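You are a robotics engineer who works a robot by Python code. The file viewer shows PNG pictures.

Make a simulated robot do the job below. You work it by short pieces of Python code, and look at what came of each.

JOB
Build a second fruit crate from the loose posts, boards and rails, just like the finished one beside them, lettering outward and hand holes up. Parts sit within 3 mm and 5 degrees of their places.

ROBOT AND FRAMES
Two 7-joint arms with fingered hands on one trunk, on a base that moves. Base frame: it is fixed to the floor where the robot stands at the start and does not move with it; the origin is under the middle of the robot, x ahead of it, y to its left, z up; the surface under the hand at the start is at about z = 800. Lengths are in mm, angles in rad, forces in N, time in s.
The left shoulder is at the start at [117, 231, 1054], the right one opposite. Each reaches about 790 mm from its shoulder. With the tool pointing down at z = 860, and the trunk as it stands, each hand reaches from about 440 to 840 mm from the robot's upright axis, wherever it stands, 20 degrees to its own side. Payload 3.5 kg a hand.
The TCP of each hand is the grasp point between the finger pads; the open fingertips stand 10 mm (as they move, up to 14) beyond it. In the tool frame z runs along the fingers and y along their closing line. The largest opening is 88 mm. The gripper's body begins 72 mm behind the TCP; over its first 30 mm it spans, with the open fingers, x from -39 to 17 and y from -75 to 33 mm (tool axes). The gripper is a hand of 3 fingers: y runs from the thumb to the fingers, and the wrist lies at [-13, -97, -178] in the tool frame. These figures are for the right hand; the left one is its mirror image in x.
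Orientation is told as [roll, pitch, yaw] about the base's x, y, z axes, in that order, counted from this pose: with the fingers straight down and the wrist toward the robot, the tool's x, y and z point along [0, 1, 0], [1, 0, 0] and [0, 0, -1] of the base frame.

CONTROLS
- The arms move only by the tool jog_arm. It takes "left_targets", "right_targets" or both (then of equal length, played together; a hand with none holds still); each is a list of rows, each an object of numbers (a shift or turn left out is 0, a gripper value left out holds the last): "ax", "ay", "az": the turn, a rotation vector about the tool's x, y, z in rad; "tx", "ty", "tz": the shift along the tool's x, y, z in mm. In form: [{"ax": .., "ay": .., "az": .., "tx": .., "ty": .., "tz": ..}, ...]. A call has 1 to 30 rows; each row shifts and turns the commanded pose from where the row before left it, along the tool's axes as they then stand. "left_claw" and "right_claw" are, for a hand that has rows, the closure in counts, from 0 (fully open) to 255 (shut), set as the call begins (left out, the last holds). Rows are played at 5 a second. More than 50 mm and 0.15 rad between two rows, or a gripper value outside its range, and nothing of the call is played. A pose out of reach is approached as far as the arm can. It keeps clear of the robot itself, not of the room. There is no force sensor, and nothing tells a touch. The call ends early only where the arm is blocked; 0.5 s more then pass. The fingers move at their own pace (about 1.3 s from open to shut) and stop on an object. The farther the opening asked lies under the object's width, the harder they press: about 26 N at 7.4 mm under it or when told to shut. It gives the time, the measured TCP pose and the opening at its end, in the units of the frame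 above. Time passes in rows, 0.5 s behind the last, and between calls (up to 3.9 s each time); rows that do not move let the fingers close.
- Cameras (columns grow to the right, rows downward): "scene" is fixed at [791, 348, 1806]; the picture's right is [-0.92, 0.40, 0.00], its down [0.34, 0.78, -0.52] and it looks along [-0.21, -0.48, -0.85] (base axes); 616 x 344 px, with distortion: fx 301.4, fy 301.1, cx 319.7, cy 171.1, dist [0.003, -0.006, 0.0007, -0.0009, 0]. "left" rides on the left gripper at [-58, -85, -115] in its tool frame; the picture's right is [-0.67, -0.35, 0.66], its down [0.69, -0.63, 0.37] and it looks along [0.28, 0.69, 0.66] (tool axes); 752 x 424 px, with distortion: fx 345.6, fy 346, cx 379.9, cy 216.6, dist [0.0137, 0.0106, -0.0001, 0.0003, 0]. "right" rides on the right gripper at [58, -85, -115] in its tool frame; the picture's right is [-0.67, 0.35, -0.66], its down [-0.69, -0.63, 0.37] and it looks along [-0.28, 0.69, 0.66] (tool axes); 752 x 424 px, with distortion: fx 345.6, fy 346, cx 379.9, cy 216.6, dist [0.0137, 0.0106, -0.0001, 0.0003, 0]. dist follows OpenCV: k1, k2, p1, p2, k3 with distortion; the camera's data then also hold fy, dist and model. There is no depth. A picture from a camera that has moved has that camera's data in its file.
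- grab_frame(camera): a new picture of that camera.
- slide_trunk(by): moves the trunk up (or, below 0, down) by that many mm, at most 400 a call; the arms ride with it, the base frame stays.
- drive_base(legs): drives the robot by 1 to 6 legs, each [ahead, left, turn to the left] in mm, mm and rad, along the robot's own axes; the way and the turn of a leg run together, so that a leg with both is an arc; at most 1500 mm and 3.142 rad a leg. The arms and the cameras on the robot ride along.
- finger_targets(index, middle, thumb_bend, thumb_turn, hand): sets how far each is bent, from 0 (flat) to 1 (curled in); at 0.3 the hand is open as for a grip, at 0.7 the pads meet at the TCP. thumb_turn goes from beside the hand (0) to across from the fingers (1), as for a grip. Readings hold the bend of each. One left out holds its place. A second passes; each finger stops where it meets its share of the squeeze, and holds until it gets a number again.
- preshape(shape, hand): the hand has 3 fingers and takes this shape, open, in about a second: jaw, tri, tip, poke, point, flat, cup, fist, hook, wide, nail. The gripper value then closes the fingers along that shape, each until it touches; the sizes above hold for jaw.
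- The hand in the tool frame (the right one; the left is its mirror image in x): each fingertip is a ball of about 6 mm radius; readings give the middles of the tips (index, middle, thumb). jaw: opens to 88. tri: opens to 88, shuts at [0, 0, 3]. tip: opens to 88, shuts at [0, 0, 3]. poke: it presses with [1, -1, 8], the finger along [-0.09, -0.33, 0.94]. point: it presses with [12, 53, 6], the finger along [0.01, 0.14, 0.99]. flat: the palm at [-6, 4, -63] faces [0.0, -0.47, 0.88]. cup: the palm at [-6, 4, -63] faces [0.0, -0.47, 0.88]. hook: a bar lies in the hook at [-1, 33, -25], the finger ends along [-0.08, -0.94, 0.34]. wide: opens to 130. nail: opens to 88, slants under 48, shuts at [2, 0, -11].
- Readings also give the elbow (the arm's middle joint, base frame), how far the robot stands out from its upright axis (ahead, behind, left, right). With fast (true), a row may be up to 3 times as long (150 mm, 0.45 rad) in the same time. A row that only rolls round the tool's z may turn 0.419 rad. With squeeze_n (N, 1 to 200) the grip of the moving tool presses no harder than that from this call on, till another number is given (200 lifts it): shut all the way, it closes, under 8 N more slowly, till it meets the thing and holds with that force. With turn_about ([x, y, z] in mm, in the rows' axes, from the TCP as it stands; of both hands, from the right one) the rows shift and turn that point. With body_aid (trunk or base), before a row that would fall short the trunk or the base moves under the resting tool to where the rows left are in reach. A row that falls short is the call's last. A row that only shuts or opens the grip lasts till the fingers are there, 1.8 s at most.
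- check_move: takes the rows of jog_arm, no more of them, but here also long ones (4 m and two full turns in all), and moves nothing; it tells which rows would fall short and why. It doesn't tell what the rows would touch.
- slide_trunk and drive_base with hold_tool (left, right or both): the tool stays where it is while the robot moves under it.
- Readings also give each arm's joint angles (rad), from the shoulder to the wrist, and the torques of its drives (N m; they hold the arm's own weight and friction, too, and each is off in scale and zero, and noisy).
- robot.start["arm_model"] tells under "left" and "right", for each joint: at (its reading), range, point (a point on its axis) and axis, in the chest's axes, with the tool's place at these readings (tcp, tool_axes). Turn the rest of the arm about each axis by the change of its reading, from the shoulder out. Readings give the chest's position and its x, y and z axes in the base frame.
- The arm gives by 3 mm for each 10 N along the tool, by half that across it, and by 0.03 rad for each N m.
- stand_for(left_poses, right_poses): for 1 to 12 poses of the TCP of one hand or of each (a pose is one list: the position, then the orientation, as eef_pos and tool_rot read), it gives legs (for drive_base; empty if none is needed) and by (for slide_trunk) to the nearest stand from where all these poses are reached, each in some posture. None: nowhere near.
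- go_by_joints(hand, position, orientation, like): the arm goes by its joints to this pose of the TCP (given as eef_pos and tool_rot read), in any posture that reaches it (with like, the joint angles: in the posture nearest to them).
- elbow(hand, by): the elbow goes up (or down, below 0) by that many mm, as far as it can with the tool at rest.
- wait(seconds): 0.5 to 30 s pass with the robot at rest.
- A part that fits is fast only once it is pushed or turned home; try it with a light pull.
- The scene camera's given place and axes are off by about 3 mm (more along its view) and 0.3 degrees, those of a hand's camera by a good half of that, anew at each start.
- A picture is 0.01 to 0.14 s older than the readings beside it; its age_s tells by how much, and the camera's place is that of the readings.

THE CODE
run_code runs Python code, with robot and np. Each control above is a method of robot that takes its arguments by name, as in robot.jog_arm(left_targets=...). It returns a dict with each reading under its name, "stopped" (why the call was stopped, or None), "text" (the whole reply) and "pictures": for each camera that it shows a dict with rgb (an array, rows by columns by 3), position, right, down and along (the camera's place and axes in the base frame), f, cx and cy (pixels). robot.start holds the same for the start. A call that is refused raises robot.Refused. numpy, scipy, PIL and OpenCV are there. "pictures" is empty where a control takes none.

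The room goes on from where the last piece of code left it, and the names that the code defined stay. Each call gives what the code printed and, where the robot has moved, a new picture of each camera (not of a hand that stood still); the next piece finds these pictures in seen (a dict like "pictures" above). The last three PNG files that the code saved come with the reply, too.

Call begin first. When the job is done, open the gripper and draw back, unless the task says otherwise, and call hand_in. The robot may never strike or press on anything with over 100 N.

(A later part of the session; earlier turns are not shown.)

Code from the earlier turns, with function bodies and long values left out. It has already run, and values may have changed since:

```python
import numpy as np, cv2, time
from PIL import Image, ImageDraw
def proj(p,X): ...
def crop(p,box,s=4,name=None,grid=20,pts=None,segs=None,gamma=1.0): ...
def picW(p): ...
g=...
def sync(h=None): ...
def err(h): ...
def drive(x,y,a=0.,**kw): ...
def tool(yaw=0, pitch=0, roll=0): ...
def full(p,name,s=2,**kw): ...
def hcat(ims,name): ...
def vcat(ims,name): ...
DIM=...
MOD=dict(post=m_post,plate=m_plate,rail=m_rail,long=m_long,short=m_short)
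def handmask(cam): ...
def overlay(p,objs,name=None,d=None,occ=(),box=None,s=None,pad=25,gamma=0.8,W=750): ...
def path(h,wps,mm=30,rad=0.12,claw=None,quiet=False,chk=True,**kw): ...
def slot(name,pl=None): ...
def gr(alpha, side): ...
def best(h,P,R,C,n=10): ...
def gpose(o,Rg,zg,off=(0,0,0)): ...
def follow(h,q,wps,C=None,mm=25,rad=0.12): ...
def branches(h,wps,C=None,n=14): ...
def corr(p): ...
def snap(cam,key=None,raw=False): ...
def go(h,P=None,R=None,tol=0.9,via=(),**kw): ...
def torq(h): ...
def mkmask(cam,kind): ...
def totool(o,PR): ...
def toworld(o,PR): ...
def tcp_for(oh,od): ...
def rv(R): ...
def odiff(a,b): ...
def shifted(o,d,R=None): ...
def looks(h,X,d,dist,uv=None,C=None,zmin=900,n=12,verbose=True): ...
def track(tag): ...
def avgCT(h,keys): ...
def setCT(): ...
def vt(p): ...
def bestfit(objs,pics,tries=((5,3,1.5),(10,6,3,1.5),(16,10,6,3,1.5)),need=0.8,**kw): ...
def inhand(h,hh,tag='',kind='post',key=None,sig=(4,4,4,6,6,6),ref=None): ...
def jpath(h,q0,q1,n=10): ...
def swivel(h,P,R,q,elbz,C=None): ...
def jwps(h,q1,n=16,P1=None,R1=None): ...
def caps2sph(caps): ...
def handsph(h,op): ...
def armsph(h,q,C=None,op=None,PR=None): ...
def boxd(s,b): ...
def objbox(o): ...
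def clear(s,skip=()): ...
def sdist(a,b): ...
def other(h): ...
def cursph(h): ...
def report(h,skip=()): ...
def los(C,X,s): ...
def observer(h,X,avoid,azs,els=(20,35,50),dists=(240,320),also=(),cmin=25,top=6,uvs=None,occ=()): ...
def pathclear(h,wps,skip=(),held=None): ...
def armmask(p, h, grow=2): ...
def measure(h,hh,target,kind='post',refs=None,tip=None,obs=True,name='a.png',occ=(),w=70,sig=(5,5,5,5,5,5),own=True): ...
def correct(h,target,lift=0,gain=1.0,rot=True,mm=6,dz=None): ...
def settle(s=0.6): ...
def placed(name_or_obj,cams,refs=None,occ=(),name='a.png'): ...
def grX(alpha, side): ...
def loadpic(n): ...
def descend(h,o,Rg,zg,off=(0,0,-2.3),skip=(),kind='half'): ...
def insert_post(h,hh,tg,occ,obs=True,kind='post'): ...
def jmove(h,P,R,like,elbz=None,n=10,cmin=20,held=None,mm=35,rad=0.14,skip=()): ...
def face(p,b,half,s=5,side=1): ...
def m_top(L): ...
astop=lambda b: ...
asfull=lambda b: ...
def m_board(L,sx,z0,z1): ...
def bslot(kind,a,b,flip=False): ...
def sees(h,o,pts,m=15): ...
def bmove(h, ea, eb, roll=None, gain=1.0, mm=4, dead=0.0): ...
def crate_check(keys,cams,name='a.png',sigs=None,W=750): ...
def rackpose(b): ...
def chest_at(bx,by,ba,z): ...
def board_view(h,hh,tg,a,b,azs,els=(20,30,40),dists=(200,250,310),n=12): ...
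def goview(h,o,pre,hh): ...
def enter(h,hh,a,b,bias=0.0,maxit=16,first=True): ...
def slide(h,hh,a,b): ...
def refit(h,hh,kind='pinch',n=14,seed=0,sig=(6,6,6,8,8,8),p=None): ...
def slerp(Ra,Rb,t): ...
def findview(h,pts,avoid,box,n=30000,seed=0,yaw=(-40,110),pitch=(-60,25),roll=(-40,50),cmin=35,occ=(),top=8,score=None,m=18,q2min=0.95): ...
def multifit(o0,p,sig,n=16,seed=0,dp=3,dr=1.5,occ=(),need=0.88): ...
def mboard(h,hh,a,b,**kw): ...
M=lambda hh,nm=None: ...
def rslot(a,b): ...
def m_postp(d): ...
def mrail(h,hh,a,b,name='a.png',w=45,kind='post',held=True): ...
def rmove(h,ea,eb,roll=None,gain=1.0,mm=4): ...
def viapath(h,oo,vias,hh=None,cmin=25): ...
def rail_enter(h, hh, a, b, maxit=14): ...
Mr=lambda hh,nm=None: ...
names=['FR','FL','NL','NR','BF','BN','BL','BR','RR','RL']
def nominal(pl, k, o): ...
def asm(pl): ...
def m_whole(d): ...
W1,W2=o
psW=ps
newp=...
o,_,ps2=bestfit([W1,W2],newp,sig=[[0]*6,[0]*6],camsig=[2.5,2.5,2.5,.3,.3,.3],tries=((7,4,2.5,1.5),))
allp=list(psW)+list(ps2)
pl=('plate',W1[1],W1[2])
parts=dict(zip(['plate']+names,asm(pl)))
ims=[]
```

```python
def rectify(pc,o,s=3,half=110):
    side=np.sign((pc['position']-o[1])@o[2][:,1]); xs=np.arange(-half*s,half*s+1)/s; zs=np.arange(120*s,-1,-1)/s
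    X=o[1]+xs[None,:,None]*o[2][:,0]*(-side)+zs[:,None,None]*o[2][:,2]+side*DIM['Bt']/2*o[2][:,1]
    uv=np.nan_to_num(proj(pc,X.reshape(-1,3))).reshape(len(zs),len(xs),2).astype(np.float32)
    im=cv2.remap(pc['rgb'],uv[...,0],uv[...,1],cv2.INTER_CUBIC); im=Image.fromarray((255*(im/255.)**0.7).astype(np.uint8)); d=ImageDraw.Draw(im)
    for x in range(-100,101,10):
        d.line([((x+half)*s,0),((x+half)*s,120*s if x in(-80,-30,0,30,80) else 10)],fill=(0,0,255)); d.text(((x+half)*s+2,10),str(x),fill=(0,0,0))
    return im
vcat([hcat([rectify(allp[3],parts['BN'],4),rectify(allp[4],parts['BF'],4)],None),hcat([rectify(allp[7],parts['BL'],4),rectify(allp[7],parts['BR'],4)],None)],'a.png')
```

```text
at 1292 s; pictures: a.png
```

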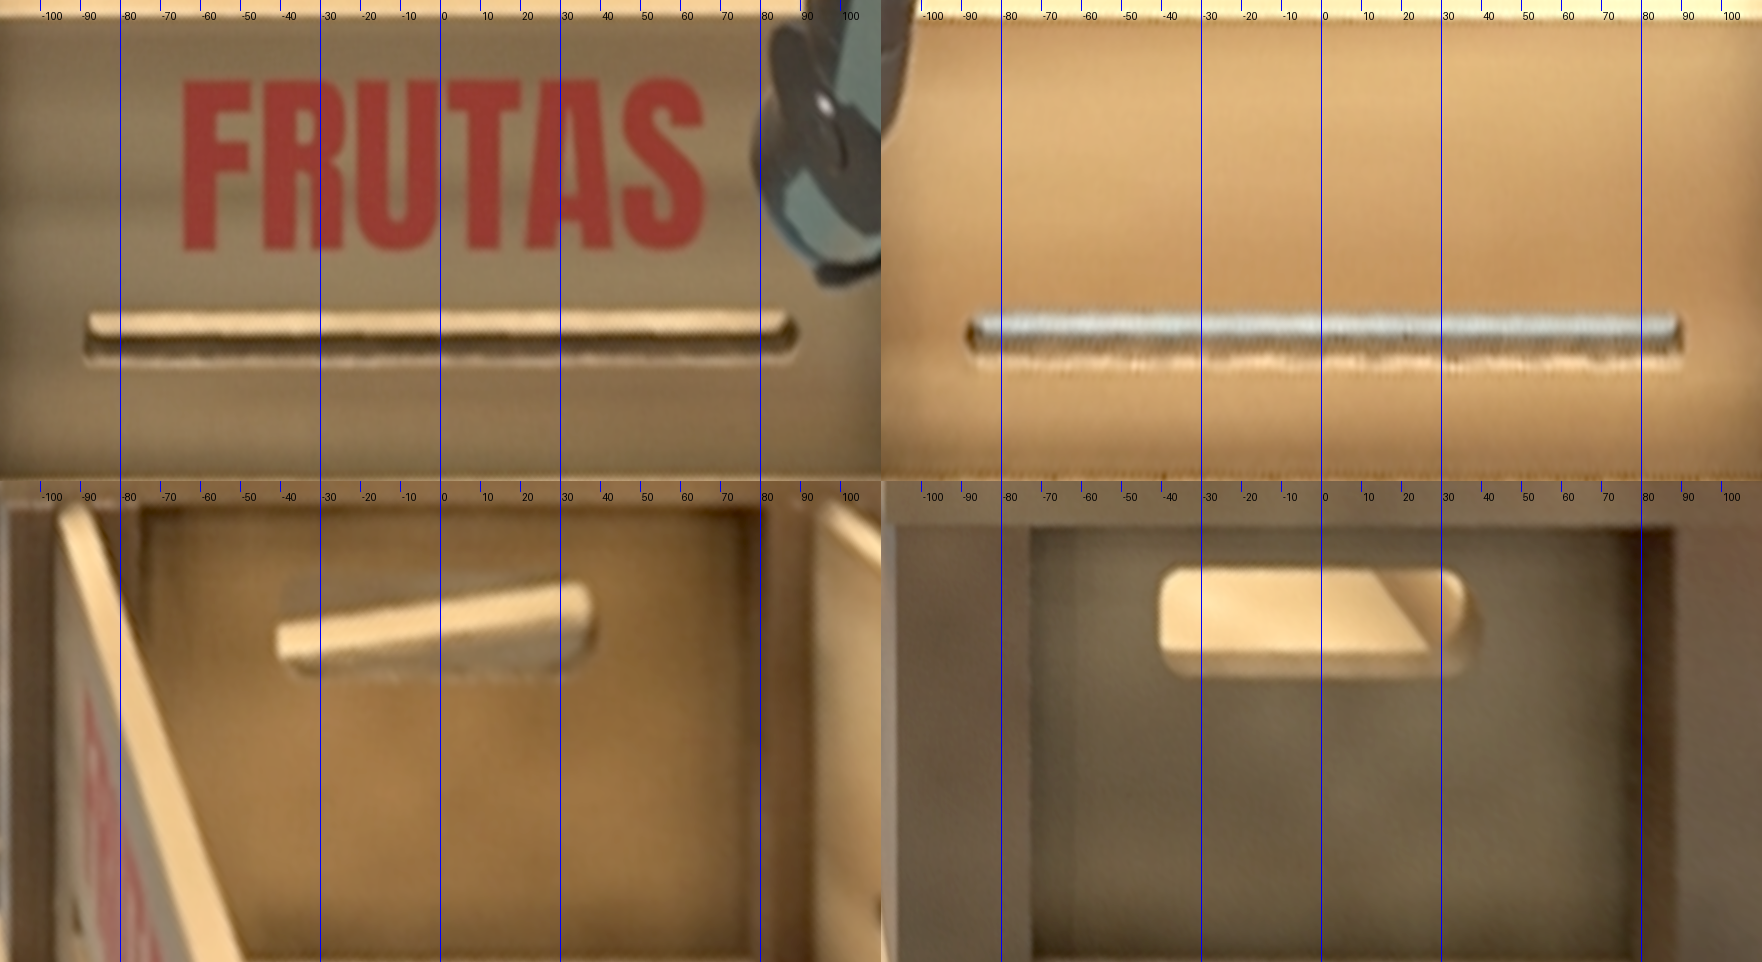

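```python
sync()
for h,P,R in (('left',[480,-60,1140],tool(0)),('right',[470,-560,1150],tool(0))):
    c=pathclear(h,[(P,R)]); assert c and c>50; path(h,[(P,R)],mm=30,rad=0.12,claw=0,quiet=True)
drive(-20,-200,0.); settle(2.0)
report('left'); report('right'); print(g.st['left_opening'],g.st['right_opening'])
p=snap('scene'); p0=robot.start['pictures']['scene']
hcat([crop(picW(p0),(190,0,420,344),s=3),crop(p,(190,0,420,344),s=3)],'a.png')
```

```text
path clear 133 (BN), other arm 232
path clear 132 (shaft1), other arm 337
base [ -24.488 -199.707   -0.   ]
left clear 217 (crate), other arm 336
right clear 246 (RR), other arm 336
80.1 85.3
at 1301 s; pictures: scene, right, left, a.png
```

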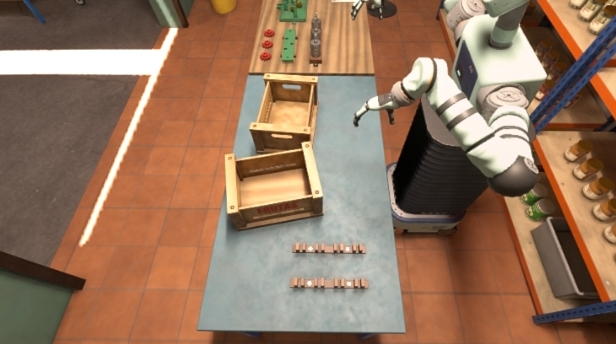

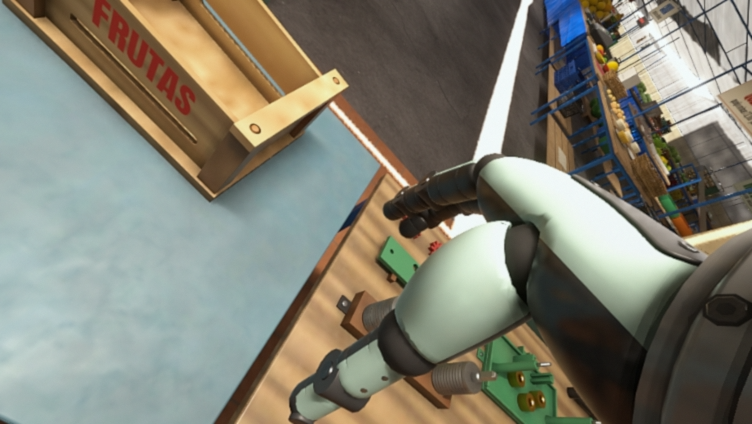

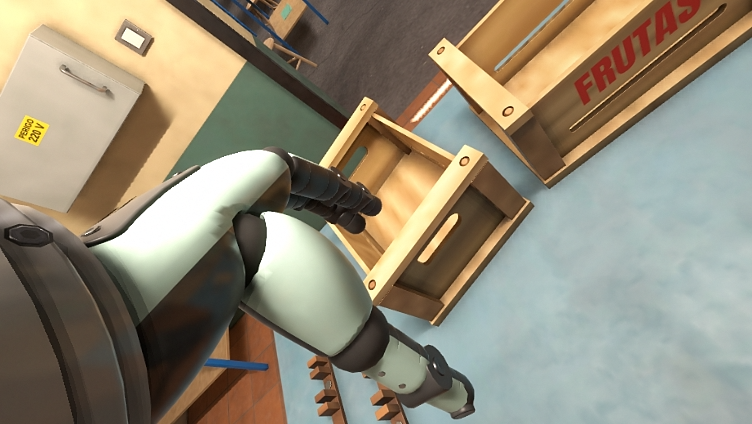

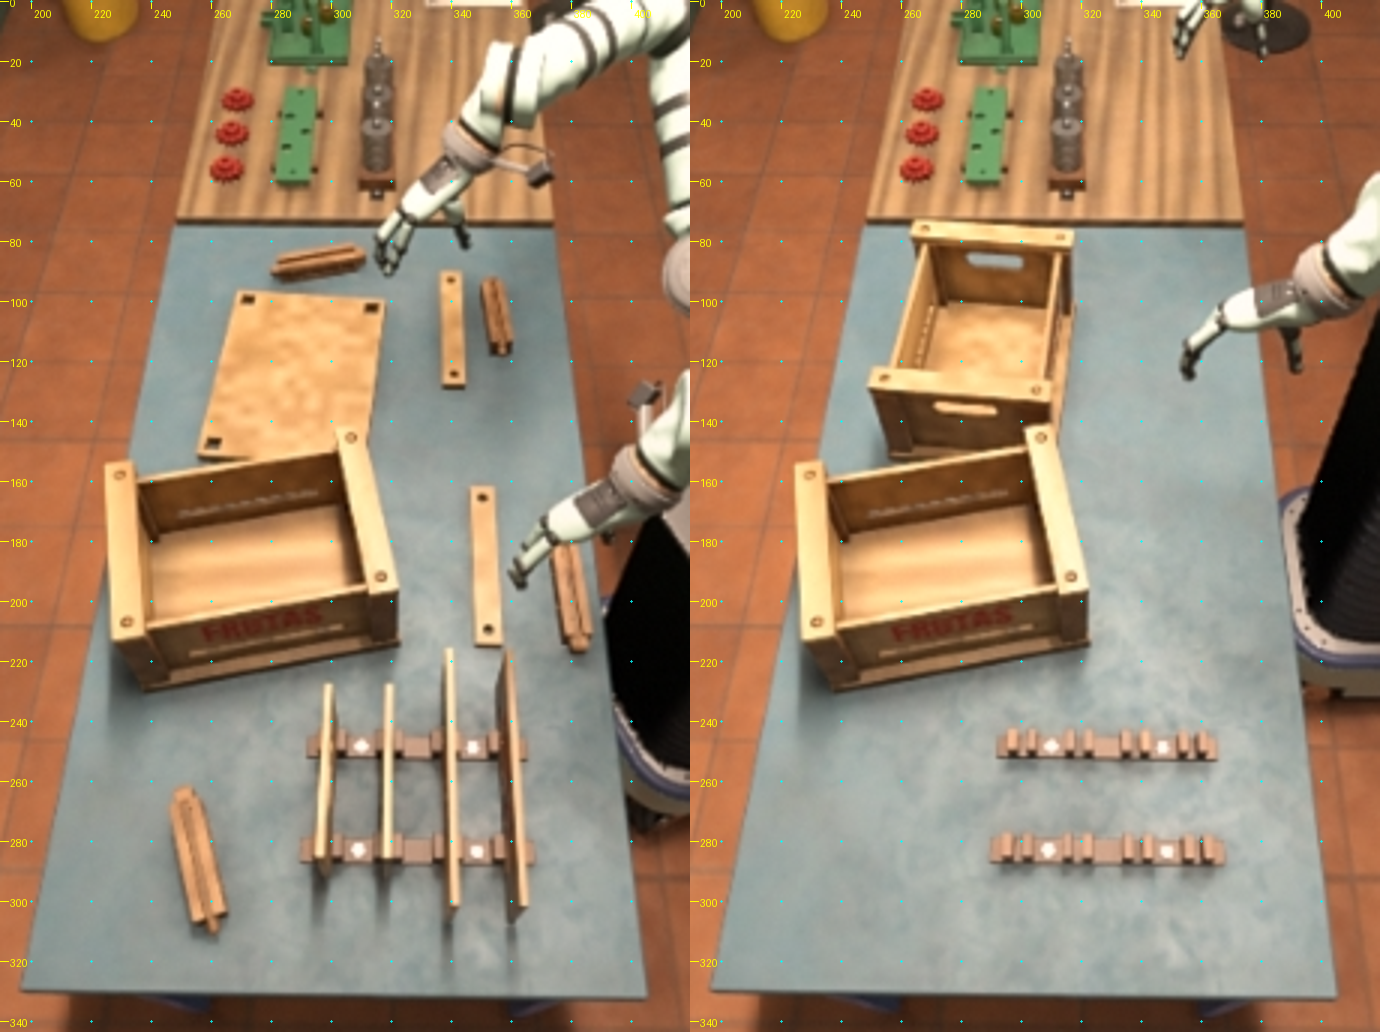

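Request:
hand_in()

```text
Handed in.
```

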